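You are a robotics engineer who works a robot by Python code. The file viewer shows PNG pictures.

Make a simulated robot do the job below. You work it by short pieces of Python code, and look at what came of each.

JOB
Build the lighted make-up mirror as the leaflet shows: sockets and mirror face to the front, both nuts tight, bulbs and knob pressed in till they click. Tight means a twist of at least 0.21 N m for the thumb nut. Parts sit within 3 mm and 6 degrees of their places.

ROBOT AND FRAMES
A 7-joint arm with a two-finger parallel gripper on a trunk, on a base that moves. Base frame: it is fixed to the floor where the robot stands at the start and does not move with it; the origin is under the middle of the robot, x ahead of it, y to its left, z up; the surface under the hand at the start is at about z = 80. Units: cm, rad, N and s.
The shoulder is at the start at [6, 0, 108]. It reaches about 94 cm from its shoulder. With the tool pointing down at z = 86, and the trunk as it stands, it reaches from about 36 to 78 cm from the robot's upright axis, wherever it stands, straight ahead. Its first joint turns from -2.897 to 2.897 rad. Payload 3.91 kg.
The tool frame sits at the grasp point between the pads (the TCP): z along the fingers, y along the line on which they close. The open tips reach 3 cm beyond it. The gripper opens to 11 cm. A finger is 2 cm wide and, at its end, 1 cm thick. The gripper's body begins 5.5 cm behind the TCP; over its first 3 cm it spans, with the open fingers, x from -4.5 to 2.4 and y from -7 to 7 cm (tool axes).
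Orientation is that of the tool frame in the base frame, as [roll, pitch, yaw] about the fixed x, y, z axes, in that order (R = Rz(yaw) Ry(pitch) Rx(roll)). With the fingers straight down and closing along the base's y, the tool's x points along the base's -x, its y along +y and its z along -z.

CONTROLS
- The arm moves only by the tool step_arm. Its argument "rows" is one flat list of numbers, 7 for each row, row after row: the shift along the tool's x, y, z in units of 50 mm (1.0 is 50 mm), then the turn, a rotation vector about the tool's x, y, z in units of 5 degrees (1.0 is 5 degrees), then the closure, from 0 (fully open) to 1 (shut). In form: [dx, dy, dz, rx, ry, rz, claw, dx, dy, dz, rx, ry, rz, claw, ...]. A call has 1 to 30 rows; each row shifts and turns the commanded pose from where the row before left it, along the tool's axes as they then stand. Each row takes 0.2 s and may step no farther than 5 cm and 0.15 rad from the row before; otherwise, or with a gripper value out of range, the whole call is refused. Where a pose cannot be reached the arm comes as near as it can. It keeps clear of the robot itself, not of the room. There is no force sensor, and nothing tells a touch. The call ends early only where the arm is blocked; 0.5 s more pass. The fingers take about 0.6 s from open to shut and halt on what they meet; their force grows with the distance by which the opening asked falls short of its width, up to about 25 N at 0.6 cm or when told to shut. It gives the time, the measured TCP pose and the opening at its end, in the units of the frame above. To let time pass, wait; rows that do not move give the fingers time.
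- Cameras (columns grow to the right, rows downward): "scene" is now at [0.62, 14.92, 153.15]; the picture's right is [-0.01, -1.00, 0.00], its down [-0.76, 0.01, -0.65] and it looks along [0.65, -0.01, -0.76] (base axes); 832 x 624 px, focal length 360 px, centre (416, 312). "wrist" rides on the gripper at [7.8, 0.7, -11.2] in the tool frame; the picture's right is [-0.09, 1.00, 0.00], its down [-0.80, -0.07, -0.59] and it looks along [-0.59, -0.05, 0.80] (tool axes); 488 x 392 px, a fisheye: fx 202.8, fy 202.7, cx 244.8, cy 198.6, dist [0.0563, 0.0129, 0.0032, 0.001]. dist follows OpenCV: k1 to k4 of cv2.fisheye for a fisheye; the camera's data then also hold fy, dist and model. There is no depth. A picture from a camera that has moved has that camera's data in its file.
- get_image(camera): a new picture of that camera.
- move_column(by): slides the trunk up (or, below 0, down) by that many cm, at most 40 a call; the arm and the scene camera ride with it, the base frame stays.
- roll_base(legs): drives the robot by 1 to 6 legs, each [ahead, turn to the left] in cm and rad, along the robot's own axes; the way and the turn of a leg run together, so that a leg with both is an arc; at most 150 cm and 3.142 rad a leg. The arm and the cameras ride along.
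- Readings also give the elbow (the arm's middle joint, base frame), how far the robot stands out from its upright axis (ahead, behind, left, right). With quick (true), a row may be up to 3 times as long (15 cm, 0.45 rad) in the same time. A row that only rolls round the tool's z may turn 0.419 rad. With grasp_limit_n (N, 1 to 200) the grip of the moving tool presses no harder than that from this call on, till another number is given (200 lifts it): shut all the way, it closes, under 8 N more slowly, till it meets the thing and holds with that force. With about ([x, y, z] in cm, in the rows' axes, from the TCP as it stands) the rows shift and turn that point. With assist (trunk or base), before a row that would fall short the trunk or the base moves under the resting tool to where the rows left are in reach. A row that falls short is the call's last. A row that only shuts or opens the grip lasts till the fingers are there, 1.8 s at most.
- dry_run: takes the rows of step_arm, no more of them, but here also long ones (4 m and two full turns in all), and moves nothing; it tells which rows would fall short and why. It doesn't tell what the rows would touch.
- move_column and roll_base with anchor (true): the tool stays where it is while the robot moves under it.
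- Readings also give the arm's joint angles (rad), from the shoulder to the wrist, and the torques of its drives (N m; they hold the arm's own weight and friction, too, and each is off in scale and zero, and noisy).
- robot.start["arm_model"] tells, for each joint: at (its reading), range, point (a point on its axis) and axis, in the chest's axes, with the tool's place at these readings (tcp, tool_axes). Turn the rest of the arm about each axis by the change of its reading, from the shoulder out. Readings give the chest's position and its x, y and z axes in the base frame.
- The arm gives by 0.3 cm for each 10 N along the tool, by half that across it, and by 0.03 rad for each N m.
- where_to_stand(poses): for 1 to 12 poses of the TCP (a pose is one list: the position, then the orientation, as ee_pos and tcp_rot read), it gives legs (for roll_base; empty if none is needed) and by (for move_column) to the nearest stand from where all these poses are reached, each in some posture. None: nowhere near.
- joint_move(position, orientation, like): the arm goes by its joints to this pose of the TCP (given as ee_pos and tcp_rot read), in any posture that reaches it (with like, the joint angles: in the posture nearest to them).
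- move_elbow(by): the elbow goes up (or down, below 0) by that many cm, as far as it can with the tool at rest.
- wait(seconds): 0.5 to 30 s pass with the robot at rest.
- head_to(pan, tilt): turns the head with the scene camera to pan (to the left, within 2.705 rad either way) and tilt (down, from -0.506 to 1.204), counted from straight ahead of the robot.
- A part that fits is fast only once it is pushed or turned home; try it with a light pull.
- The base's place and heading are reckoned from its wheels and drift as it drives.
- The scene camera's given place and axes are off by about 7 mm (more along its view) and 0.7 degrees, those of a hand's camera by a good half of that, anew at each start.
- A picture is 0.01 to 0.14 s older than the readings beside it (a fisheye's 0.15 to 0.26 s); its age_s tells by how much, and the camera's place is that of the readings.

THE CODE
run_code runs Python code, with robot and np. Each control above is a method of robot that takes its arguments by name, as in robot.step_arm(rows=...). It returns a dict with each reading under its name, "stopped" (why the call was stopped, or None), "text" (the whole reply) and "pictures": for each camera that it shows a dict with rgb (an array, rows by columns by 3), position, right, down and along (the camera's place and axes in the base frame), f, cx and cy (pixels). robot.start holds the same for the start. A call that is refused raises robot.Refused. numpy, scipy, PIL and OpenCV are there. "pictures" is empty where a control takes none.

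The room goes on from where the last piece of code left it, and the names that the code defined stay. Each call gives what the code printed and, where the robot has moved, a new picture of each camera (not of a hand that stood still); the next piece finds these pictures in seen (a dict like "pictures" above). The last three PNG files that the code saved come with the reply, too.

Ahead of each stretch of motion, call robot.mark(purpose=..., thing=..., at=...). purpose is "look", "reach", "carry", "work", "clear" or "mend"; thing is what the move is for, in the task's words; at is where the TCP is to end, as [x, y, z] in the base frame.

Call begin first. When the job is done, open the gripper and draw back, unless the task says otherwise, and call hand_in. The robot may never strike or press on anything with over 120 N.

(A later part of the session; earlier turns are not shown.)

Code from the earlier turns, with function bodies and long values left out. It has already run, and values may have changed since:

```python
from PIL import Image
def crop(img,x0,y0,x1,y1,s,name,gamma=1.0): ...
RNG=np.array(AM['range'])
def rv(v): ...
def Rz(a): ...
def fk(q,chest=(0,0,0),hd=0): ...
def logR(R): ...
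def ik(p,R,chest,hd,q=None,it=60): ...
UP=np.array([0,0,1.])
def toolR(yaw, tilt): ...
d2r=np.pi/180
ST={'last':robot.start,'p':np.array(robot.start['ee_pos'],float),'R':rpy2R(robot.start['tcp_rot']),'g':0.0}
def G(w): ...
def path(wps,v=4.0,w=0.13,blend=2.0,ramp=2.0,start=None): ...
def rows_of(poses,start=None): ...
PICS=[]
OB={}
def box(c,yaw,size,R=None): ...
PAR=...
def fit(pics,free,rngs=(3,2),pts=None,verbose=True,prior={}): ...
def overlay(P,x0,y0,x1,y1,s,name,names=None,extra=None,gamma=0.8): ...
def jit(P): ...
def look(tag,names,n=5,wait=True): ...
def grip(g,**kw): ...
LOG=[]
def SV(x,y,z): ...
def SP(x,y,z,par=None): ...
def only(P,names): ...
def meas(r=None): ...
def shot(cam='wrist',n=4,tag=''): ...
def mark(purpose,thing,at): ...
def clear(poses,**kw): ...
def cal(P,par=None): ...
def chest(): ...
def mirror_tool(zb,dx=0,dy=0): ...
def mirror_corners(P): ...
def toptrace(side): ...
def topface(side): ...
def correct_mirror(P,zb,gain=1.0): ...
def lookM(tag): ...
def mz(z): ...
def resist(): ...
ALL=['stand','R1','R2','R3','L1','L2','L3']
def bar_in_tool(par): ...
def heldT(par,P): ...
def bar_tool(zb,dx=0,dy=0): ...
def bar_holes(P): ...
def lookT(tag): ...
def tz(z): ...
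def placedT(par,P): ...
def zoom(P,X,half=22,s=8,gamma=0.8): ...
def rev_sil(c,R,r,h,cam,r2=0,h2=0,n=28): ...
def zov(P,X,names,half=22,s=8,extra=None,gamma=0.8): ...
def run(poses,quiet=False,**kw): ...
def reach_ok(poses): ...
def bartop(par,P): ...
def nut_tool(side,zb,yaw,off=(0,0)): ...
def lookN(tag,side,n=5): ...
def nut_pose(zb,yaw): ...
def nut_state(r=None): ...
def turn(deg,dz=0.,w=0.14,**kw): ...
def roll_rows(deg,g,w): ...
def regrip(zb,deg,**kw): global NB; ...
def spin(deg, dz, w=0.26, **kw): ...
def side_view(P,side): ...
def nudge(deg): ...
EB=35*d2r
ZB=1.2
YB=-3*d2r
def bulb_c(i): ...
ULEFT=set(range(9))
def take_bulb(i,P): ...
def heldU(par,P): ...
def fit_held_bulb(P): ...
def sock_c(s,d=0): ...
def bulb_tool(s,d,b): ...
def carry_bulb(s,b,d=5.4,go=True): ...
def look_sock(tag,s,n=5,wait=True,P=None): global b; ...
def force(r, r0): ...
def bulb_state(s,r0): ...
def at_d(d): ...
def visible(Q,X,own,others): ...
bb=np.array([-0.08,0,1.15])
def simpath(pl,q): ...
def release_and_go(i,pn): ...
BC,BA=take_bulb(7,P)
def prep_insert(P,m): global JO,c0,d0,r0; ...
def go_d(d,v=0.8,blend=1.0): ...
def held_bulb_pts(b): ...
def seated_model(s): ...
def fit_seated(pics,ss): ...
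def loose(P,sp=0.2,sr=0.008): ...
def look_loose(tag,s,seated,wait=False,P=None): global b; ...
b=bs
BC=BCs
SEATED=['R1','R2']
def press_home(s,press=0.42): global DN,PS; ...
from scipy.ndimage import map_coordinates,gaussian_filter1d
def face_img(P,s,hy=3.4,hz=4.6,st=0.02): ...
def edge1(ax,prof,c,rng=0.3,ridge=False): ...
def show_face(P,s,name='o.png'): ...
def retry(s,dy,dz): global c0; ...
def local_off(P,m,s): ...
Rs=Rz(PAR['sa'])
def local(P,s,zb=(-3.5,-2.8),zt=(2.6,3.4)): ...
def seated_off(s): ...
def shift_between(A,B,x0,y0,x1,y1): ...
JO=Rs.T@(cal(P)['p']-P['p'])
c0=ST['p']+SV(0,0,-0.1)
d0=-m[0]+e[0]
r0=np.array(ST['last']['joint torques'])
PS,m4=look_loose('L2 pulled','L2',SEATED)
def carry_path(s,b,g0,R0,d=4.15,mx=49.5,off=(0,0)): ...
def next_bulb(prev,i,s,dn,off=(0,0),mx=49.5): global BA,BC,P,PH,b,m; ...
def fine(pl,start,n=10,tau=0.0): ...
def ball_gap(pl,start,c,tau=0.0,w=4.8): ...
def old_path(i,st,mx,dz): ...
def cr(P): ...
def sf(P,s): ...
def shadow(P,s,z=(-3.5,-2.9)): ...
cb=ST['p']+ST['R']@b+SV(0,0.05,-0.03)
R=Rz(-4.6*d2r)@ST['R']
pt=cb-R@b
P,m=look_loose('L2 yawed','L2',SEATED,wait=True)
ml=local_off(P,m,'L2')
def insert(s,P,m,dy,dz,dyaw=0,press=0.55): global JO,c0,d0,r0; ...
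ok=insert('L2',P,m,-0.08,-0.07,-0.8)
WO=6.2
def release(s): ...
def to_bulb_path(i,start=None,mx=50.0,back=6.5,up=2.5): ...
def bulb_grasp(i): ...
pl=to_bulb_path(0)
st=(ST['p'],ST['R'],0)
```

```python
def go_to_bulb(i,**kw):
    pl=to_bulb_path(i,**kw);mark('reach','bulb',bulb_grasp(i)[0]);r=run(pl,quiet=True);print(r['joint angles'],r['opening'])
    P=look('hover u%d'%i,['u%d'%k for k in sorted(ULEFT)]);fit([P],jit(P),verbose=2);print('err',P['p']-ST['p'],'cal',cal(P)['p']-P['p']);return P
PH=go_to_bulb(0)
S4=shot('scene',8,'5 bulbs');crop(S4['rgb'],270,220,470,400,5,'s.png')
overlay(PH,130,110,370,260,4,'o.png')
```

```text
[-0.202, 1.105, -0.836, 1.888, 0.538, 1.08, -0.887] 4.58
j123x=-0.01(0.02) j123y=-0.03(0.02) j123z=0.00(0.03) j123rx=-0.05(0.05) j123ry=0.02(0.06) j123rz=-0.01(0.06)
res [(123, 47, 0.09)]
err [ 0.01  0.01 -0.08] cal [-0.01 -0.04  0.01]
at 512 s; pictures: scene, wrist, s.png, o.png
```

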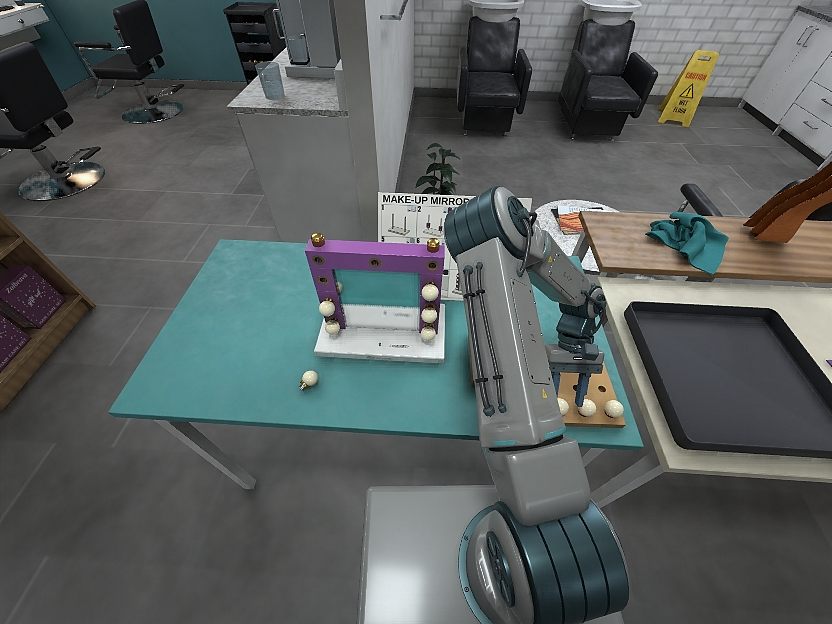

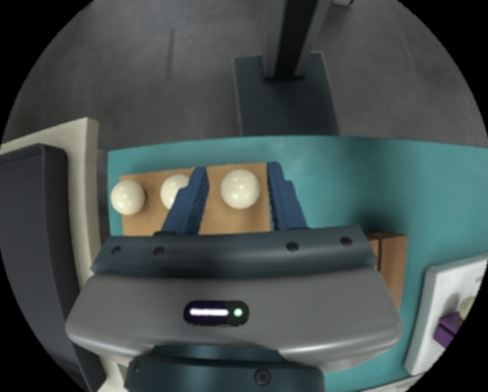

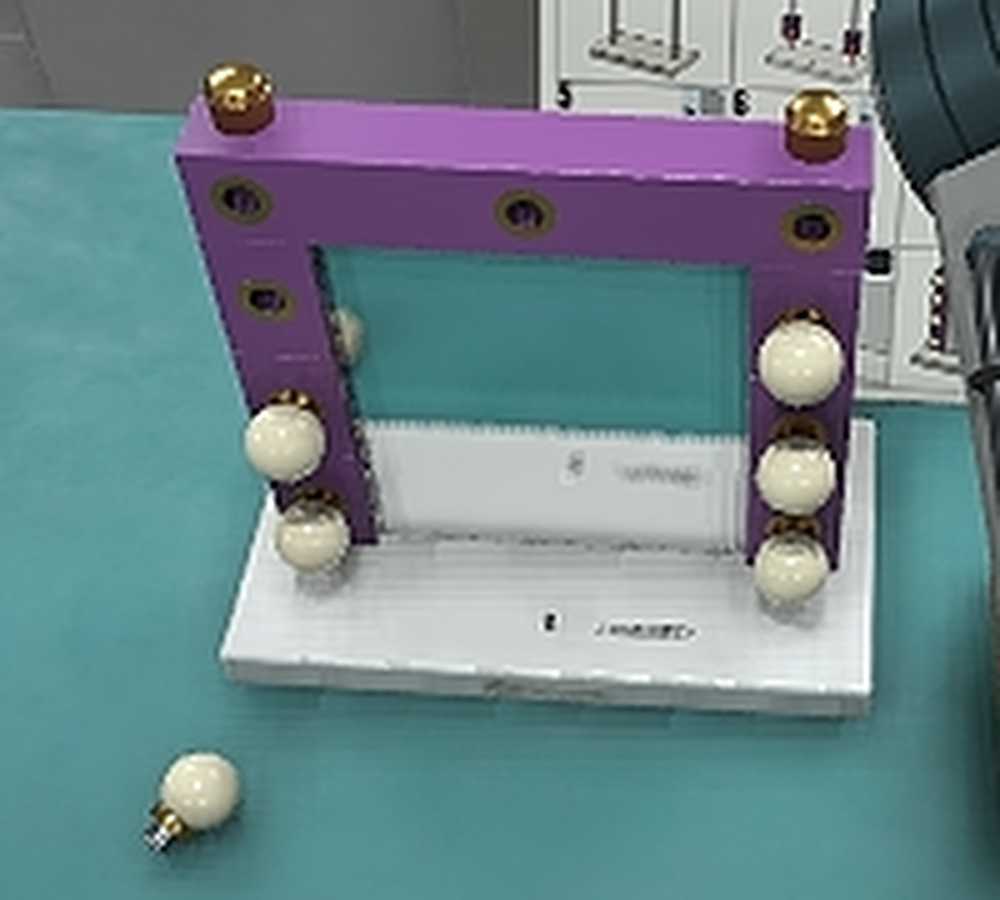

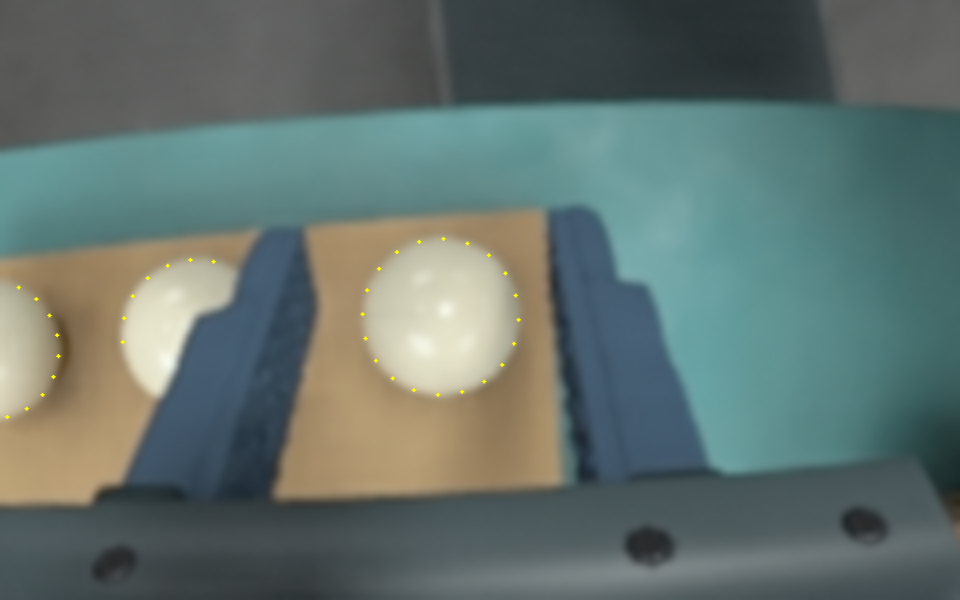

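```python
def take_bulb(i,P):
    gU,RU=bulb_grasp(i);Q=cal(P);er=Q['p']-ST['p'];ST['p']=ST['p']+0.8*er;ST['R']=rv(0.5*logR(Q['R']@ST['R'].T))@ST['R']
    run(path([(gU+[0,0,2.5],RU,G(4.5)),(gU,RU,G(4.5),0.7)],v=2,blend=1.5),quiet=True);p0,R0=meas()
    Pq=look('at u%d'%i,['hU'],n=3,wait=False);b0=R0.T@(bulb_c(i)-p0);PAR.update(vx=b0[0],vy=b0[1],vz=b0[2]);Pq['occ']=[]
    fit([Pq],['vx','vy','vz'],prior={'vx':(b0[0],0.15),'vy':(b0[1],0.3),'vz':(b0[2],0.15)});ey=PAR['vy']-0.02
    if abs(ey)>0.1: run([(ST['p']+RU[:,1]*ey,RU,G(4.5)),(ST['p']+RU[:,1]*ey,RU,G(4.5))],quiet=True)
    r=grip(1.0,quiet=True);p,R=meas()
    b=R.T@(bulb_c(i)-p);print('bulb',i,'in tool before/after closing',b0,b,'open',r['opening'],'tilt err',logR(R@RU.T)/d2r)
    ULEFT.discard(i);OB.pop('u%d'%i,None);assert 3.4<r['opening']<3.9
    return b,R.T@(-UP)
def fetch(i,s,off=(0,0),mx=49.5):
    global BC,BA,b,P,m
    BC,BA=take_bulb(i,PH);b=BC.copy();assert abs(b[0])<0.4 and abs(b[2]-ZB)<0.5
    pl=carry_path(s,np.array([b[0]+0.04,0.02,b[2]-0.1]),ST['p'].copy(),ST['R'],off=off,mx=mx);clear(pl[3:],held=held_bulb_pts(b),wmin=3.7,top=5)
    mark('carry','bulb',pl[-1][0]);run(pl)
    P,m=look_loose('front of '+s,s,SEATED,wait=True)
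fetch(0,'L3',off=(0.0,0.22))
ml=local_off(P,m,'L3');print('local',ml,'shadow',shadow(P,'L3'))
Image.fromarray(show_face(P,'L3')).save('o.png')
```

```text
vx=-0.00(0.03) vy=0.10(0.01) vz=1.14(0.04)
res [(125, 48, 0.14)]
bulb 0 in tool before/after closing [-0.03  0.04  1.19] [-0.01  0.07  1.18] open 3.61 tilt err [ 0.12 -0.06 -0.02]
18 rows; nearest: 0.4 held-L3@17 | 1.9 fing-L3@17 | 2.0 held-mirror@17 | 2.4 held-postL@17 | 2.7 fing-mirror@17 ; arm (11.6, 'wrist', 'b_R3', 6)
   ik end [-1.29  0.82 -0.6   1.87  1.56 -0.37 -0.62  0.  ] worst err 0.0 margin [1.53 0.99 1.7  0.24 1.3  0.94 2.11] elbow [ 20.78  37.01 139.59]
t 519.0 stopped None pos [ 60.26  44.15 102.4 ] err [-0.21 -0.02 -0.13] rot err deg [-0.04  0.11  0.1 ] open 3.61 
   q [-1.278, 0.815, -0.586, 1.869, 1.543, -0.375, -0.604] tau [-0.05, -20.02, -5.05, -5.47, -0.28, -0.68, 0.0] chest [4.07, 9.35, 115.79] elbow [21.05, 36.8, 139.6]
vx=0.05(0.03) vy=0.03(0.02) vz=1.10(0.04)
res [(126, 30, 0.15)]
j126x=-0.03(0.05) j126y=0.03(0.04) j126z=0.08(0.04) j126rx=0.23(0.06) j126ry=0.19(0.10) j126rz=-0.07(0.10)
res [(126, 164, 0.21)]
ball rel socket [-4.32  0.06  0.08] err [-0.13  0.05 -0.14]
{'low': [-2.48, 2.5], 'bot': -3.68, 'top': 3.8}
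local [-4.32  0.03 -0.09] shadow (np.float64(0.35), np.float64(1.46))
at 520 s; pictures: scene, wrist, o.png
```

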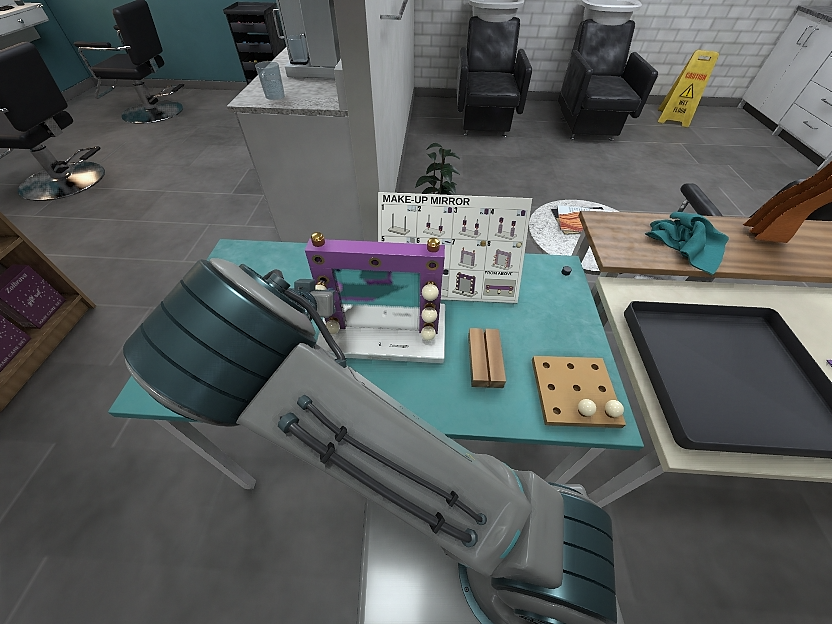

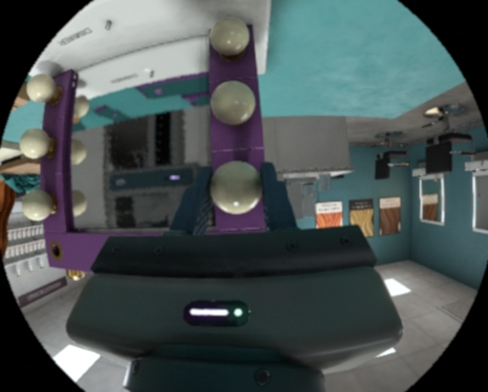

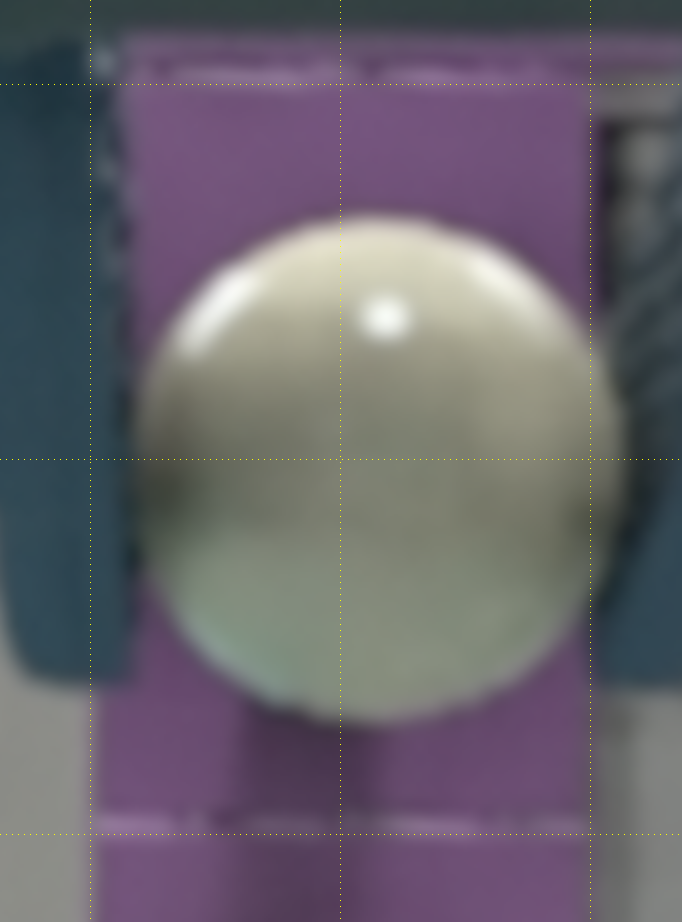

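```python
ok=insert('L3',P,m,-0.02,0.14,0);print(ok)
if ok: print(seated_off('L3'));Pr=release('L3')
```

```text
t 520.7 ball [-3.27 -0.18  0.34] err [-0.03 -0.19 -0.02] F [ 2.14  1.89 -1.92] open 3.61
t 521.6 ball [-2.55 -0.1   0.26] err [-0.6  -0.11 -0.09] F [-8.9  -2.95 -3.43] open 3.61
t 522.7 ball [-2.95 -0.12  0.31] err [-0.05 -0.12 -0.05] F [ 2.72  0.28 -2.36] open 3.61
vx=0.04(0.03) vy=0.03(0.02) vz=1.10(0.04)
res [(127, 30, 0.18)]
j127x=0.13(0.04) j127y=-0.01(0.03) j127z=0.04(0.04) j127rx=0.26(0.05) j127ry=0.26(0.10) j127rz=-0.02(0.10)
res [(127, 164, 0.24)]
ball rel socket [-2.78 -0.04  0.22] err [-0.05 -0.03 -0.07]
False
at 523 s; pictures: scene, wrist
```

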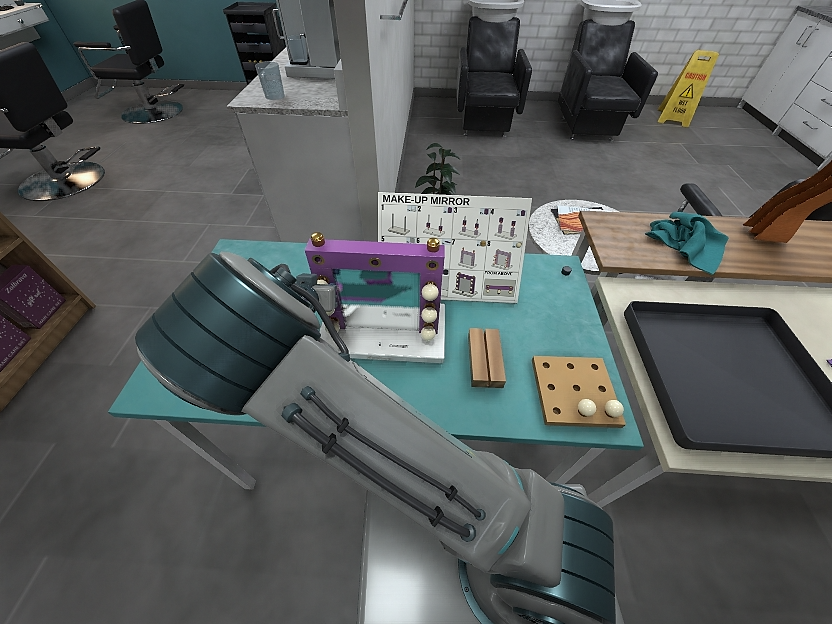

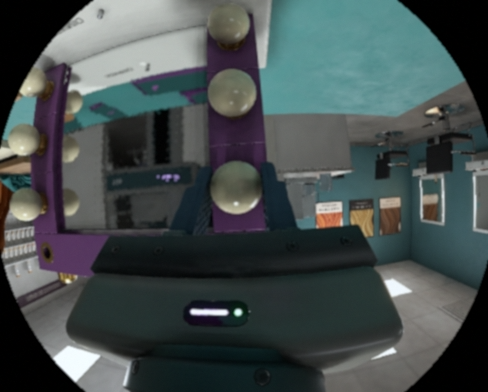

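```python
print(seated_off('L3'))
def press_home(s,press=0.62):
    global DN,PS
    R=ST['R'];pl=path([(at_d(2.5-press),R,1.0)],v=0.45,blend=1.0);run(pl+[pl[-1]],quiet=True);m2,e2,F2=bulb_state(s,r0)
    if -m2[0]>2.75: print('not home');return False
    DN=-m2[0]+0.02
    go_d(DN+0.33,0.6);m3,e3,F3=bulb_state(s,r0)
    PS,m4=look_loose(s+' seated',s,SEATED)
    return abs(m3[0]-m2[0])<0.1
def again(s,dy,dz,press=0.65):
    global c0
    mark('mend','bulb',at_d(2.5));R=ST['R'];p1=at_d(4.7);c0=c0+SV(0,dy,dz)
    run(path([(p1,R,1.0),(at_d(4.6),R,1.0,0.1),(at_d(3.9),None,1.0,0.7),(at_d(3.25),None,1.0,0.55)],v=0.9,blend=0.8),quiet=True);m1,e1,F1=bulb_state(s,r0)
    if m1[0]<-3.47 and F1[0]<-3.0: print('caught at the rim');return False
    mark('work','bulb',at_d(2.5));return press_home(s,press)
ok=again('L3',0.08,-0.06);print(ok,seated_off('L3'))
```

```text
{'low': [-2.44, 2.46], 'bot': -3.7, 'top': 3.8}
[-2.78 -0.07  0.06]
t 524.6 ball [-3.28  0.07  0.38] err [-0.03 -0.01  0.08] F [ 0.18 -0.82 -0.98] open 3.61
t 525.8 ball [-2.53 -0.05  0.26] err [-0.68 -0.13 -0.03] F [-10.44  -5.46  -4.26] open 3.61
t 526.9 ball [-2.84  0.09  0.33] err [0.05 0.01 0.03] F [ 2.09 -1.06 -4.23] open 3.61
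vx=0.05(0.03) vy=0.03(0.02) vz=1.10(0.04)
res [(128, 30, 0.16)]
j128x=0.23(0.05) j128y=-0.15(0.03) j128z=-0.02(0.04) j128rx=0.23(0.06) j128ry=0.18(0.10) j128rz=0.13(0.10)
res [(128, 157, 0.26)]
ball rel socket [-2.54  0.02  0.19] err [ 0.06  0.04 -0.01]
{'low': [-2.46, 2.48], 'bot': -3.72, 'top': 3.8}
False [-2.54 -0.01  0.04]
at 527 s; pictures: scene, wrist
```

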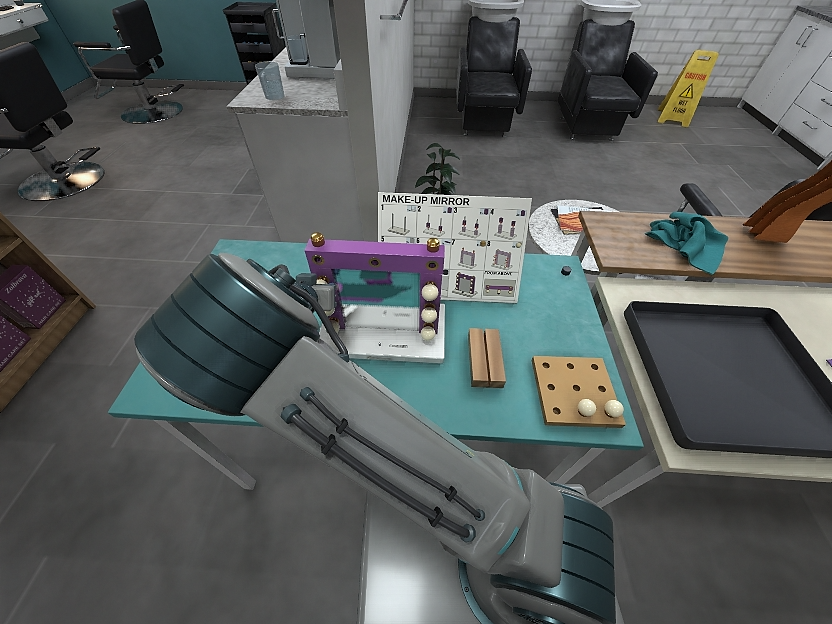

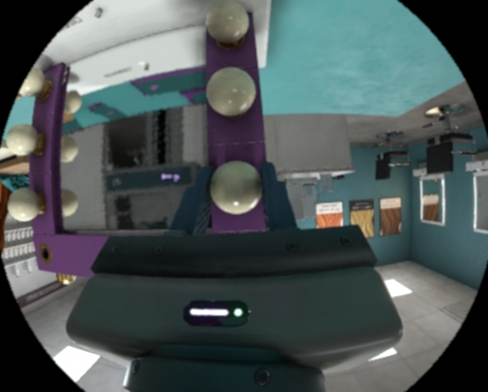

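```python
mark('mend','bulb',at_d(2.5));R=ST['R'];p1=at_d(5.3);c0=c0+SV(0,0.0,-0.06)
run(path([(p1,R,1.0),(at_d(5.2),R,1.0,0.12),(at_d(3.9),None,1.0,0.8),(at_d(3.25),None,1.0,0.55)],v=1.1,blend=0.8),quiet=True);m1,e1,F1=bulb_state('L3',r0)
if not(m1[0]<-3.47 and F1[0]<-3.0):
    r0=np.array(ST['last']['joint torques']);mark('work','bulb',at_d(2.5))
    run(path([(at_d(1.85),R,1.0)],v=0.4,blend=1.0),quiet=True,grasp_limit_n=6);m2,e2,F2=bulb_state('L3',r0)
    bo=b.copy();PS,m4=look_loose('L3 loose press','L3',SEATED,wait=True);bulb_state('L3',r0);print(seated_off('L3'),bo,b)
```

```text
t 528.7 ball [-3.29 -0.01  0.31] err [-0.04 -0.09  0.07] F [ 1.62  0.33 -0.66] open 3.61
t 529.9 ball [-2.44 -0.11  0.25] err [-0.59 -0.19  0.01] F [-10.11  -4.28   0.71] open 3.67
vx=0.07(0.03) vy=0.02(0.02) vz=1.08(0.05)
res [(129, 30, 0.21)]
j129x=-0.07(0.05) j129y=0.10(0.03) j129z=0.05(0.04) j129rx=0.20(0.06) j129ry=0.29(0.10) j129rz=-0.08(0.10)
res [(129, 162, 0.24)]
ball rel socket [-2.46  0.02  0.16] err [-0.53 -0.07 -0.01]
t 530.4 ball [-2.44 -0.12  0.24] err [-0.56 -0.19  0.01] F [-9.41 -4.14  0.06] open 3.65
{'low': [-2.44, 2.48], 'bot': -3.72, 'top': 3.8}
[-2.46 -0.02  0.01] [0.05 0.03 1.1 ] [0.07 0.02 1.08]
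at 530 s; pictures: scene, wrist
```

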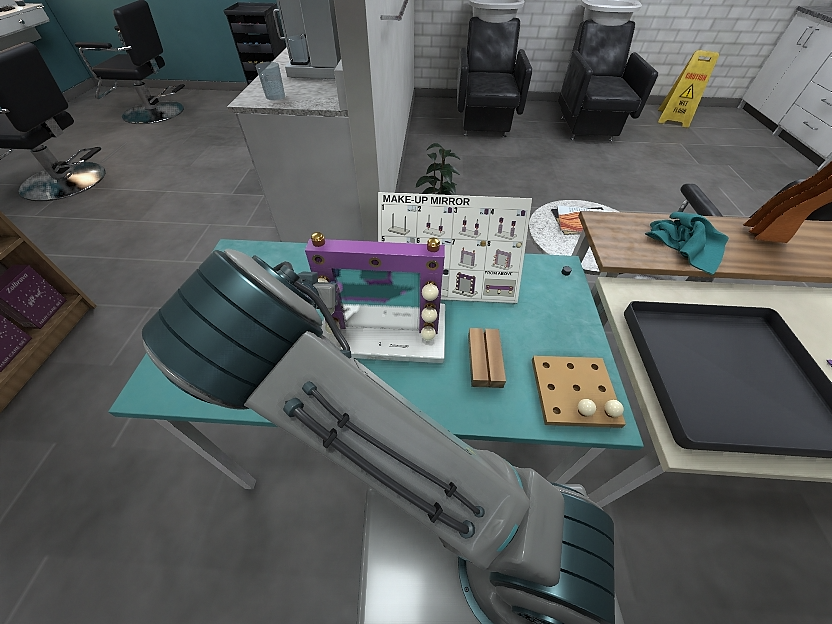

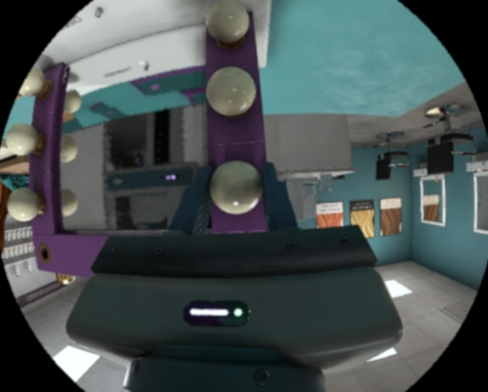

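```python
DN=2.46;go_d(DN+0.35,0.6);m3,e3,F3=bulb_state('L3',r0)
ok=abs(m3[0]-m2[0])<0.1;print(ok)
if ok: Pr=release('L3')
```

```text
t 531.4 ball [-2.91  0.05  0.07] err [-0.07 -0.02 -0.16] F [-1.07 -3.08 -1.68] open 3.65
False
at 531 s; pictures: scene, wrist
```

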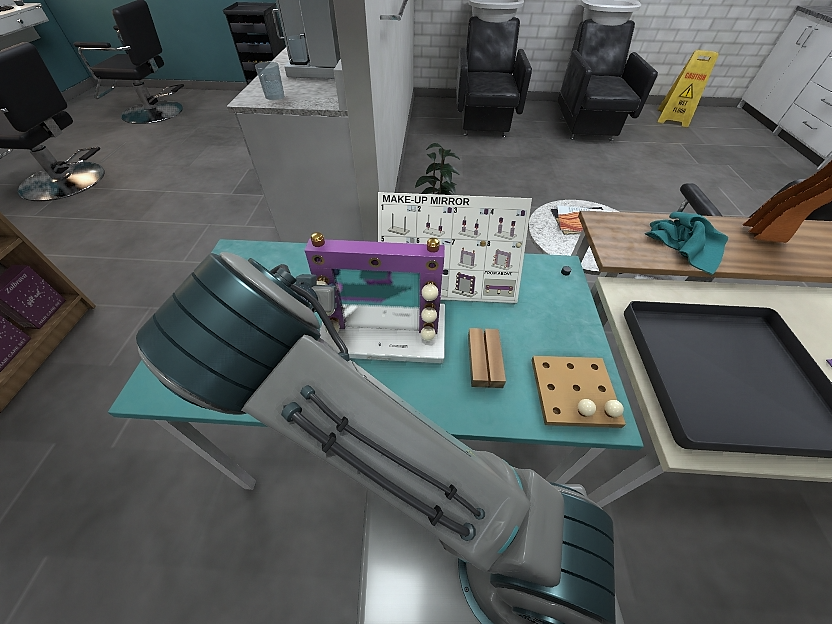

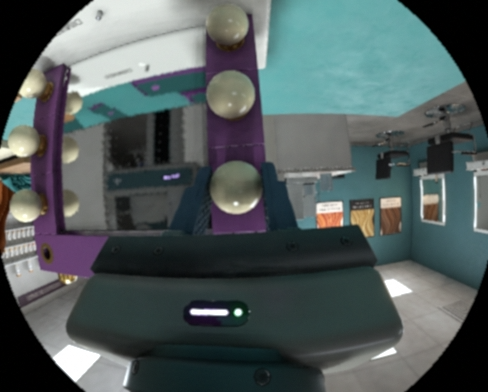

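```python
PS,m4=look_loose('L3 after pull','L3',SEATED,wait=True);print(seated_off('L3'),shadow(PS,'L3'))
c_,h_=chest()
for r in LOG:
    if r['clock']>405 and 'joint angles' in r and r['opening']<3.9 and r['ee_pos'][0]>59.5:
        q=np.array(r['joint angles']);pp,RR,_,_=fk(q,np.array([4.05,9.28,116.0]),h_)
        print(r['clock'],np.round(Rs.T@(pp-SP(0,0,0)),2),np.round(Rs.T@(meas(r)[0]-SP(0,0,0)),2),r['tcp_rot'],r['joint torques'])
```

```text
vx=0.07(0.03) vy=0.02(0.02) vz=1.08(0.05)
res [(130, 30, 0.25)]
j130x=-0.08(0.05) j130y=0.06(0.04) j130z=0.05(0.04) j130rx=0.14(0.06) j130ry=0.24(0.09) j130rz=-0.18(0.10)
res [(130, 163, 0.24)]
ball rel socket [-2.99  0.09  0.11] err [-0.09  0.03 -0.08]
{'low': [-2.46, 2.48], 'bot': -3.7, 'top': 3.8}
[-2.99  0.06 -0.05] (np.float64(0.33), np.float64(2.46))
406.4 [ -6.6  -12.31   4.49] [ -6.38 -12.54   4.33] [3.141, 0.957, 3.051] [-0.39, -19.52, 1.52, -1.53, -0.22, -0.88, 0.01]
407.0 [ -6.32 -12.32   4.51] [ -6.19 -12.5    4.42] [-3.141, 0.958, 3.045] [-0.48, -19.78, 1.77, -1.32, -0.29, -0.85, -0.01]
407.7 [ -6.29 -12.27   4.46] [ -6.13 -12.51   4.43] [-3.141, 0.958, 3.045] [-0.52, -20.75, 1.39, -3.15, -0.42, -1.11, -0.21]
408.2 [ -6.18 -12.29   4.56] [ -5.99 -12.56   4.47] [-3.139, 0.959, 3.043] [0.18, -19.85, 0.79, -4.13, -0.7, -1.04, -0.21]
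409.2 [ -6.2  -12.28   4.52] [ -5.99 -12.56   4.48] [-3.142, 0.955, 3.044] [0.39, -20.45, 0.67, -5.28, -0.61, -1.22, -0.2]
410.0 [ -6.24 -12.31   4.58] [ -5.99 -12.56   4.47] [3.14, 0.96, 3.043] [-1.73, -17.3, 2.12, -0.6, -0.4, -0.34, -0.07]
410.5 [ -6.26 -12.32   4.64] [ -5.99 -12.56   4.47] [3.141, 0.962, 3.044] [-1.89, -17.49, 2.82, 0.76, -0.52, -0.27, -0.08]
424.5 [ -6.18 -12.38  11.97] [ -6.06 -12.72  12.08] [3.138, 0.954, 3.04] [0.47, -18.88, 1.08, -5.79, -0.7, -1.09, -0.22]
425.3 [ -6.39 -12.23  12.07] [ -6.07 -12.72  12.07] [3.136, 0.958, 3.041] [-1.45, -14.93, 2.08, 0.43, -0.13, 0.23, -0.04]
440.3 [ -5.91 -12.16  19.53] [ -5.76 -12.45  19.47] [-3.141, 0.954, 3.044] [0.36, -16.45, 0.43, -8.33, -1.1, -1.65, -0.19]
441.3 [ -6.18 -12.16  19.54] [ -5.77 -12.45  19.47] [-3.142, 0.961, 3.046] [-0.74, -14.42, 1.19, -2.4, -0.16, -0.44, -0.13]
452.7 [-8.78 12.74  4.37] [-8.5  12.42  4.49] [-3.135, 0.96, 3.062] [-0.11, -23.3, -0.72, -3.86, -0.31, -0.79, 0.0]
454.3 [-7.22 12.81  4.25] [-7.03 12.51  4.45] [-3.137, 0.957, 3.063] [1.82, -24.09, -2.67, -7.0, -0.73, -1.09, -0.06]
455.6 [-7.   12.75  4.54] [-6.71 12.44  4.57] [-3.137, 0.957, 3.061] [-0.53, -22.98, -0.74, -4.64, -0.29, -0.88, -0.04]
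456.8 [-6.15 12.73  4.48] [-5.83 12.51  4.6 ] [-3.135, 0.954, 3.061] [0.39, -25.32, -1.67, -6.18, -0.64, -1.17, -0.12]
457.7 [-6.3  12.77  4.52] [-5.84 12.51  4.6 ] [-3.134, 0.959, 3.059] [-3.23, -22.88, 1.8, -3.54, -0.25, -0.26, 0.0]
470.3 [-8.69 12.57 11.72] [-8.44 12.24 11.7 ] [3.14, 0.957, 3.055] [0.08, -21.86, -0.28, -5.03, -0.41, -0.69, -0.1]
471.7 [-7.69 12.66 11.81] [-7.5  12.43 12.03] [3.14, 0.957, 3.055] [0.19, -21.86, -0.44, -5.05, -0.31, -0.75, -0.04]
473.0 [-7.14 12.75 11.82] [-6.98 12.42 12.02] [3.14, 0.957, 3.055] [1.98, -22.29, -2.03, -5.5, -0.41, -0.81, 0.0]
474.2 [-6.95 12.68 12.04] [-6.68 12.38 12.06] [3.139, 0.957, 3.054] [-0.28, -21.95, -0.48, -4.98, -0.38, -0.74, -0.02]
475.2 [-6.04 12.58 11.89] [-5.97 12.46 12.06] [3.139, 0.957, 3.055] [2.49, -22.97, -2.41, -7.25, -0.69, -1.42, 0.01]
476.2 [-6.63 12.62 12.04] [-6.4  12.38 12.01] [3.137, 0.957, 3.053] [-0.42, -21.96, -0.54, -5.37, -0.2, -0.84, -0.08]
477.4 [-6.91 12.63 12.01] [-6.59 12.3  12.14] [3.137, 0.957, 3.055] [0.67, -21.99, -0.79, -5.1, -0.26, -0.81, 0.06]
478.7 [-5.88 12.64 11.96] [-5.85 12.39 12.02] [3.138, 0.954, 3.055] [3.54, -25.96, -3.75, -10.45, -1.5, -1.92, -0.04]
479.7 [-6.54 12.54 12.01] [-6.36 12.33 12.06] [3.14, 0.955, 3.054] [-0.38, -23.36, -0.21, -5.38, -0.25, -0.91, -0.07]
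481.2 [-7.67 12.6  12.11] [-7.49 12.38 12.21] [3.137, 0.958, 3.054] [-0.08, -22.15, 0.01, -5.04, -0.31, -0.78, 0.05]
482.6 [-6.91 12.8  12.  ] [-6.63 12.49 12.06] [3.139, 0.955, 3.055] [-0.24, -22.12, -0.25, -5.08, -0.25, -0.74, -0.01]
483.6 [-5.91 12.62 11.97] [-5.92 12.37 12.04] [3.139, 0.953, 3.055] [3.79, -23.58, -3.8, -8.79, -0.97, -1.46, -0.15]
484.7 [-5.92 12.64 11.83] [-5.91 12.37 12.04] [3.141, 0.951, 3.054] [5.35, -24.52, -4.93, -11.28, -1.58, -1.84, -0.11]
485.7 [-6.27 12.76 12.01] [-5.92 12.37 12.03] [3.14, 0.958, 3.056] [-2.71, -20.96, 1.07, -3.33, 0.2, -0.34, 0.04]
498.7 [-8.02 12.74 19.28] [-7.77 12.5  19.38] [3.137, 0.956, 3.043] [-0.2, -20.46, -2.8, -5.82, -0.39, -0.69, -0.02]
500.7 [-7.74 12.68 12.04] [-7.47 12.34 12.03] [3.137, 0.956, 3.043] [-0.3, -22.4, -2.89, -4.87, -0.26, -0.74, 0.02]
502.4 [-7.76 12.89 12.06] [-7.44 12.54 12.  ] [3.139, 0.955, 2.973] [0.04, -22.24, -2.76, -4.84, -0.33, -0.73, 0.01]
504.1 [-6.91 12.71 12.02] [-6.8  12.45 12.06] [3.137, 0.955, 2.952] [-0.07, -21.24, -2.52, -5.03, -0.03, -0.5, -0.09]
505.1 [-6.28 12.73 11.86] [-6.03 12.5  12.04] [3.137, 0.953, 2.945] [3.16, -23.3, -5.58, -7.69, -1.08, -1.14, -0.24]
505.9 [-6.39 12.75 11.96] [-6.02 12.52 12.02] [3.134, 0.956, 2.943] [-0.76, -21.88, -1.91, -2.8, -0.02, -0.72, -0.18]
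519.0 [-7.97 12.75 19.55] [-7.85 12.46 19.48] [-3.14, 0.958, 3.054] [-0.05, -20.02, -5.05, -5.47, -0.28, -0.68, 0.0]
520.7 [-7.04 12.61 19.64] [-6.74 12.29 19.73] [3.141, 0.958, 3.054] [0.01, -20.05, -5.79, -5.08, 0.02, -1.03, -0.07]
521.6 [-6.17 12.75 19.57] [-6.02 12.37 19.66] [-3.141, 0.954, 3.055] [2.6, -22.59, -8.33, -9.45, -0.65, -1.66, -0.15]
522.7 [-6.72 12.77 19.69] [-6.42 12.36 19.7 ] [-3.14, 0.958, 3.054] [-0.52, -21.02, -5.04, -5.77, -0.08, -0.78, -0.06]
524.6 [-6.99 12.75 19.69] [-6.75 12.55 19.77] [-3.14, 0.958, 3.054] [-0.35, -20.64, -5.55, -6.04, -0.34, -0.65, 0.01]
525.8 [-6.08 12.69 19.53] [-6.   12.43 19.66] [-3.139, 0.955, 3.052] [1.72, -23.28, -8.35, -10.97, -0.95, -1.59, -0.06]
526.9 [-6.65 12.85 19.65] [-6.31 12.57 19.72] [-3.139, 0.956, 3.051] [-1.07, -22.04, -5.35, -6.97, -0.31, -0.94, -0.1]
528.7 [-6.97 12.67 19.57] [-6.76 12.47 19.7 ] [3.141, 0.958, 3.052] [-0.72, -19.84, -5.42, -5.29, -0.17, -0.65, 0.02]
529.9 [-6.01 12.77 19.52] [-5.91 12.37 19.64] [-3.138, 0.956, 3.054] [1.78, -21.06, -7.09, -8.6, -0.69, -0.94, -0.01]
531.4 [-6.68 12.87 19.52] [-6.34 12.54 19.47] [-3.14, 0.958, 3.051] [-1.02, -21.82, -4.81, -7.23, -0.5, -0.56, 0.02]
at 532 s; pictures: scene, wrist
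```

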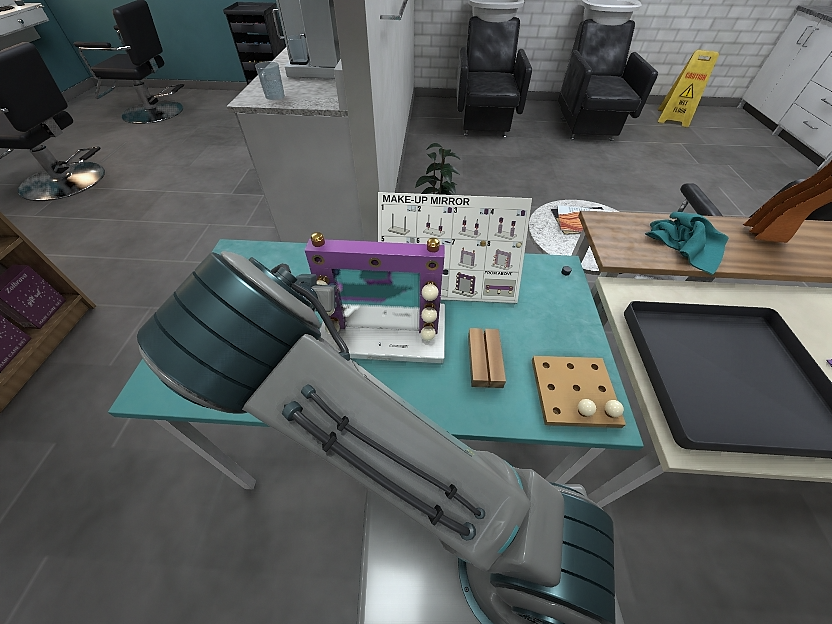

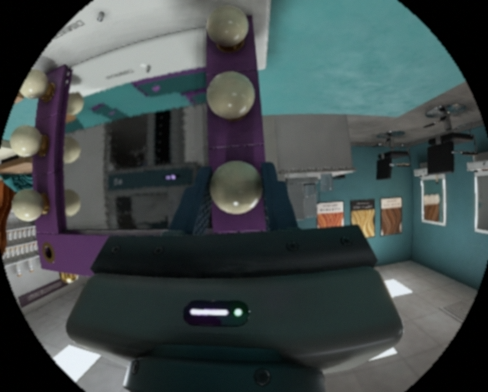

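```python
def press_home(s,press=0.62,pull=0.17):
    global DN,PS,m2
    R=ST['R'];pl=path([(at_d(2.5-press),R,1.0)],v=0.45,blend=1.0);run(pl+[pl[-1]],quiet=True);m2,e2,F2=bulb_state(s,r0)
    if -m2[0]>2.75: print('not home');return False
    DN=-m2[0];run(path([(at_d(DN-0.1),R,1.0),(at_d(DN+pull),R,1.0,0.3)],v=0.6,blend=0.6),quiet=True);m3,e3,F3=bulb_state(s,r0)
    return abs(m3[0]-m2[0])<0.04
mark('mend','bulb',at_d(2.5));R=ST['R'];p1=at_d(4.9)
run(path([(p1,R,1.0),(at_d(4.8),R,1.0,0.12),(at_d(3.9),None,1.0,0.8),(at_d(3.25),None,1.0,0.55)],v=1.1,blend=0.8),quiet=True,grasp_limit_n=200);m1,e1,F1=bulb_state('L3',r0)
if not(m1[0]<-3.47 and F1[0]<-3.0):
    r0=np.array(ST['last']['joint torques']);mark('work','bulb',at_d(2.5));ok=press_home('L3',0.85);print(ok)
```

```text
t 533.4 ball [-3.49  0.07  0.2 ] err [-0.21  0.   -0.03] F [-2.73 -1.71 -0.84] open 3.65
t 534.7 ball [-2.45 -0.11  0.19] err [-0.77 -0.17 -0.04] F [-8.69 -2.48 -2.09] open 3.65
t 535.6 ball [-2.46 -0.11  0.18] err [ 0.19 -0.17 -0.05] F [ 8.13  0.46 -4.31] open 3.65
True
at 536 s; pictures: scene, wrist
```

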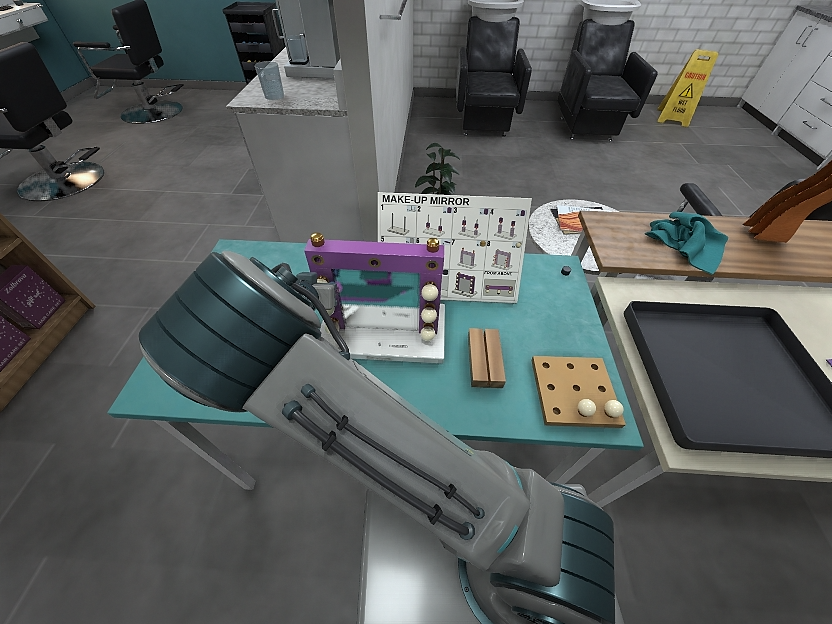

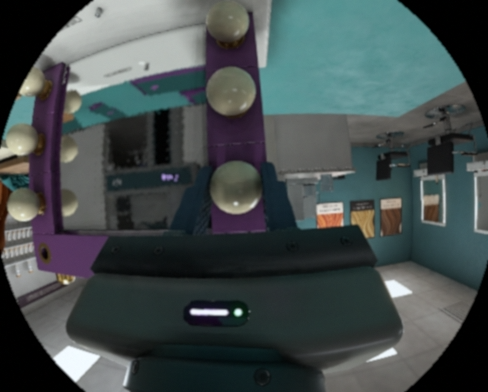

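```python
c0=c0+SV(0,-0.08,0);DN=2.42
Pr=release('L3')
Pr=look('released L3 b',ALL,n=4,wait=True);Q=only(Pr,['hU']);Q['occ']=[];fit([Q],['vx','vy','vz'],prior={'vx':(b[0],0.3),'vy':(b[1],0.3),'vz':(b[2],0.3)})
bk=np.array([PAR['vx'],PAR['vy'],PAR['vz']]);Pr,mr=look_loose('', 'L3',['R1','R2','R3','L1','L2'],P=Pr);print(local_off(Pr,mr,'L3'))
```

```text
open 6.22
vx=0.08(0.03) vy=-0.11(0.01) vz=1.06(0.04)
res [(131, 48, 0.09)]
was [0.07 0.02 1.08]
vx=0.11(0.03) vy=0.02(0.01) vz=1.00(0.04)
res [(132, 48, 0.09)]
vx=0.07(0.03) vy=0.02(0.01) vz=1.06(0.04)
res [(132, 48, 0.14)]
j132x=-0.16(0.05) j132y=0.09(0.03) j132z=-0.09(0.04) j132rx=0.05(0.05) j132ry=0.20(0.09) j132rz=-0.05(0.11)
res [(132, 168, 0.25)]
ball rel socket [-2.55  0.06  0.07] err [ 0.05  0.02 -0.02]
{'low': [-2.44, 2.52], 'bot': -3.84, 'top': 3.7}
[-2.55  0.    0.03]
at 537 s; pictures: scene, wrist
```

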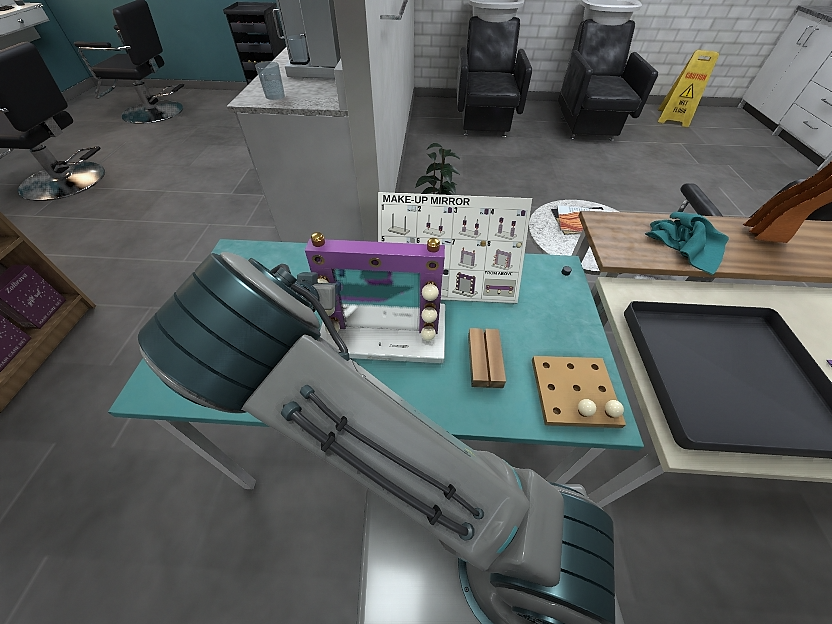

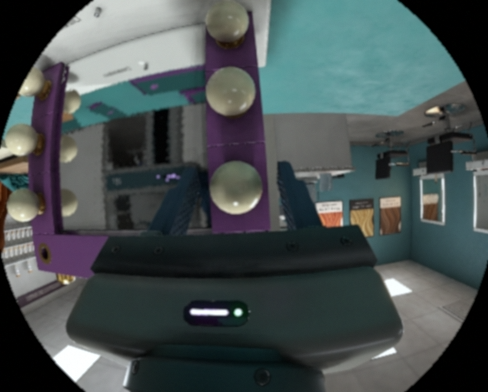

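```python
q=np.array(ST['last']['joint angles']);ch,hd=chest();st=(ST['p'],ST['R'],G(WO));print(q)
for i,s in ((1,'TR'),(2,'TM')):
    pl=to_bulb_path(i,st);gU,RU=bulb_grasp(i);q0=q.copy();q,e,mg=simpath(pl+[(gU,RU,0)],q);print('to',i,len(pl),round(e,3),mg,q)
    pl=carry_path(s,bb,gU,RU);p,R=bulb_tool(s,2.4,bb);q,e,mg=simpath(pl+[(p,R,1)],q);print('   ',s,len(pl),round(e,3),mg,q,fk(q,ch,hd)[2][3]);st=(p,R,G(WO))
    clear(pl[3:]+[(p,R,1)],held=held_bulb_pts(bb),wmin=3.7,top=8,skip=['u1','u2'])
```

```text
[-1.24  0.83 -0.58  1.83  1.55 -0.36 -0.64]
to 1 20 0.0 [1.59 0.94 1.95 0.24 0.28 0.75 0.  ] [ 0.96  1.12  0.56  1.75  2.3  -1.19 -2.97]
    TR 19 0.0 [1.82 0.95 1.71 0.07 0.48 0.78 0.01] [ 0.28  0.45  0.7   2.35  0.81 -0.76 -0.64] [ 29.29   5.91 149.07]
17 rows; nearest: -1.2 held-topbar@16 | 0.4 fing-topbar@16 | 0.7 held-postR@16 | 1.6 fing-R3@16 | 1.6 held-R3@16 | 1.9 held-nutR@16 | 2.3 fing-mirror@16 | 2.4 fing-b_R3@14 ; arm (13.7, 'wrist', 'topbar', 16)
   ik end [ 0.17  0.42  0.58  2.35  0.79 -0.72 -0.58  0.  ] worst err 0.0 margin [2.42 0.98 1.73 0.07 1.55 0.95 1.73] elbow [ 28.61   7.7  149.57]
to 2 17 0.0 [1.65 0.8  1.72 0.11 0.45 0.53 0.  ] [ 1.18  1.26  0.79  1.63  2.07 -1.41 -2.98]
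    TM 21 0.0 [1.6  0.8  1.37 0.16 0.71 0.56 0.01] [ 0.19  0.74  1.01  2.13  1.08 -1.11 -0.93] [ 37.32   6.93 142.95]
19 rows; nearest: -1.2 held-topbar@18 | 0.4 fing-topbar@18 | 1.5 held-b_R3@11 | 2.1 held-mirror@18 | 2.3 fing-mirror@18 | 3.1 fing-b_R3@12 | 5.2 held-tray@0 | 5.3 held-R3@12 ; arm (13.7, 'wrist', 'topbar', 18)
   ik end [-0.83  0.48 -0.25  2.13  1.11 -0.52 -0.52  0.  ] worst err 0.0 margin [2.   0.99 1.83 0.16 1.74 0.95 2.11] elbow [ 25.03  23.51 148.15]
at 537 s; pictures: none, as the robot has not moved
```

```python
pl=to_bulb_path(1);gU,RU=bulb_grasp(1)
r=robot.dry_run(rows=[float(x) for x in rows_of(pl+[(gU+[0,0,2.5],RU,G(4.6)),(gU,RU,G(4.6))]).ravel()]);print(r['text'][:1200])
q=np.array(ST['last']['joint angles'])
for p,R,g in pl:
    q,e=ik(p,R,ch,hd,q);print(np.round(p,1),q)
```

```text
every row is in reach
[ 61.5  44.1 102.8] [-1.25  0.82 -0.58  1.84  1.56 -0.37 -0.64]
[ 59.6  44.2 103.5] [-1.27  0.77 -0.56  1.88  1.63 -0.38 -0.72]
[ 57.   43.8 104.4] [-1.26  0.69 -0.51  1.93  1.76 -0.39 -0.87]
[ 55.3  41.4 104.4] [-1.2   0.61 -0.46  2.    1.85 -0.36 -1.  ]
[ 54.5  37.3 103.6] [-1.14  0.55 -0.46  2.09  1.85 -0.28 -1.06]
[ 53.8  33.  102.8] [-1.04  0.5  -0.44  2.17  1.87 -0.21 -1.15]
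[ 53.1  28.8 101.9] [-0.89  0.46 -0.37  2.23  1.94 -0.16 -1.31]
[ 52.4  24.6 101.1] [-0.65  0.42 -0.21  2.28  2.05 -0.15 -1.53]
[ 51.6  20.3 100.2] [-0.34  0.4  -0.    2.31  2.18 -0.17 -1.79]
[50.9 16.1 99.4] [-0.04  0.41  0.2   2.32  2.31 -0.22 -2.05]
[50.1 11.8 98.5] [ 0.23  0.44  0.37  2.32  2.42 -0.29 -2.29]
[49.1  7.6 97.7] [ 0.45  0.49  0.49  2.29  2.5  -0.39 -2.5 ]
[47.9  3.5 97. ] [ 0.6   0.55  0.55  2.24  2.55 -0.52 -2.67]
[46.6 -0.6 96.2] [ 0.7   0.61  0.56  2.18  2.58 -0.66 -2.8 ]
[45.4 -4.8 95.5] [ 0.77  0.68  0.54  2.1   2.59 -0.8  -2.91]
[44.1 -8.9 94.7] [ 0.81  0.74  0.5   2.01  2.58 -0.94 -3.  ]
[ 42.9 -13.   93.9] [ 0.93  0.85  0.58  1.91  2.47 -1.12 -3.  ]
[ 42.1 -15.7  92.6] [ 0.99  0.95  0.62  1.83  2.39 -1.24 -3.  ]
[ 41.8 -16.6  91.1] [ 0.99  1.    0.61  1.8   2.36 -1.26 -3.  ]
[ 41.8 -16.6  90.3] [ 0.99  1.01  0.61  1.8   2.35 -1.25 -3.  ]
at 537 s; pictures: scene, wrist
```

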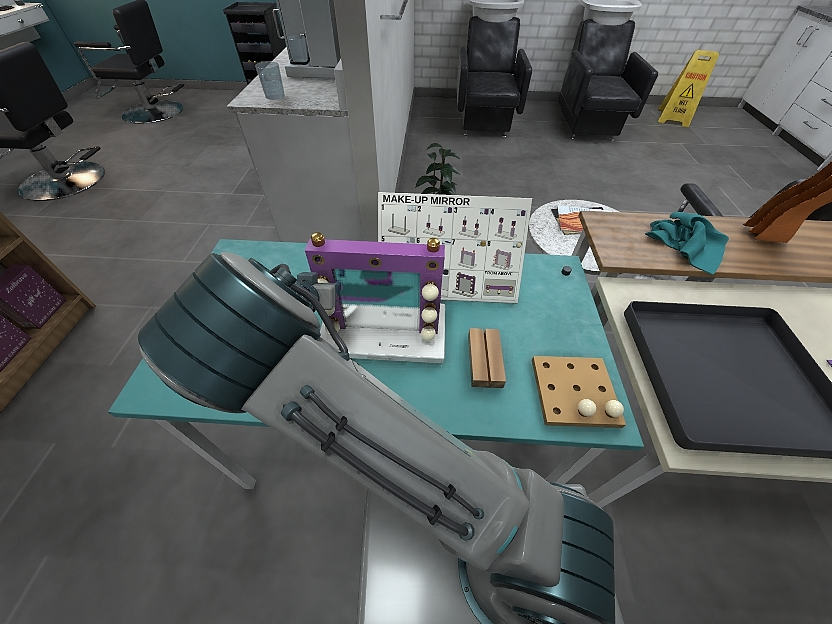

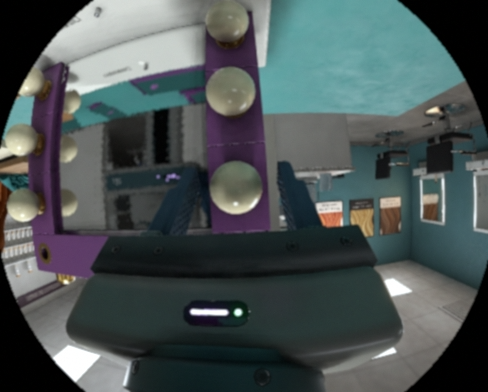

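```python
def simfull(pl,q):
    qs=[q];es=[]
    for p,R,g in pl:
        q,e=ik(p,R,ch,hd,q);qs.append(q);es.append(e)
    qs=np.array(qs);return qs,max(es),np.minimum(qs-RNG[:,0],RNG[:,1]-qs).min(0),np.abs(np.diff(qs,axis=0)).max()
def to_bulb_path2(i,start,mid,mt,back=6.5,up=2.5,t2=47):
    p0,R0,g0=start;gU,RU=bulb_grasp(i);h=gU+[0,0,5]
    return path([(p0+SV(-2.6,0,0.9),R0,G(WO),0.6),(p0+SV(-back,0,up),toolR(PAR['sa'],t2*d2r),None,0.8),(np.array(mid,float),toolR(PAR['sa'],mt*d2r),None),(h+[0,0,3],RU,G(4.6)),(h,RU,G(4.6),0.6)],v=4.4,w=0.14,start=(p0,R0,G(WO)))
q0=np.array(ST['last']['joint angles']);st=(ST['p'],ST['R'],G(WO))
for mid,mt,t2 in (((52,10,98),10,47),((53,8,99),25,47),((54,6,99),30,50),((54,2,98),25,50),((50,20,100),-5,40),((50,25,100),-10,35),((50,30,101),-15,35),((52,12,100),0,35)):
    pl=to_bulb_path2(1,st,mid,mt,t2=t2);qs,e,mg,stp=simfull(pl,q0);print(mid,mt,t2,len(pl),round(e,3),mg,round(stp,2),qs[-1])
```

```text
(52, 10, 98) 10 47 21 0.0 [1.59 1.05 1.94 0.29 0.28 0.75 0.  ] 0.29 [ 0.99  1.01  0.61  1.8   2.35 -1.25 -3.  ]
(53, 8, 99) 25 47 22 0.0 [1.59 1.13 1.95 0.18 1.07 1.01 2.07] 0.32 [ 0.3   0.93 -0.32  1.8  -0.04  0.99 -0.48]
(54, 6, 99) 30 50 23 0.0 [1.57 1.17 1.96 0.15 1.19 0.97 2.23] 0.28 [ 0.55  0.89  0.01  1.8  -0.33  1.03 -0.23]
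(54, 2, 98) 25 50 23 0.0 [1.57 1.16 1.96 0.18 1.18 0.98 2.22] 0.28 [ 0.5   0.89 -0.05  1.8  -0.28  1.02 -0.28]
(50, 20, 100) -5 40 22 0.0 [1.6  1.05 1.95 0.44 0.   0.75 0.  ] 0.25 [ 0.99  1.01  0.61  1.8   2.35 -1.25 -3.  ]
(50, 25, 100) -10 35 23 0.0 [1.6  1.05 1.95 0.49 0.   0.75 0.  ] 0.27 [ 0.99  1.01  0.61  1.8   2.35 -1.25 -3.  ]
(50, 30, 101) -15 35 25 0.0 [1.6  1.05 1.95 0.52 0.   0.75 0.  ] 0.27 [ 0.99  1.01  0.61  1.8   2.35 -1.25 -3.  ]
(52, 12, 100) 0 35 22 0.0 [1.6  1.05 1.94 0.42 0.02 0.75 0.  ] 0.28 [ 0.99  1.01  0.61  1.8   2.35 -1.25 -3.  ]
at 537 s; pictures: none, as the robot has not moved
```

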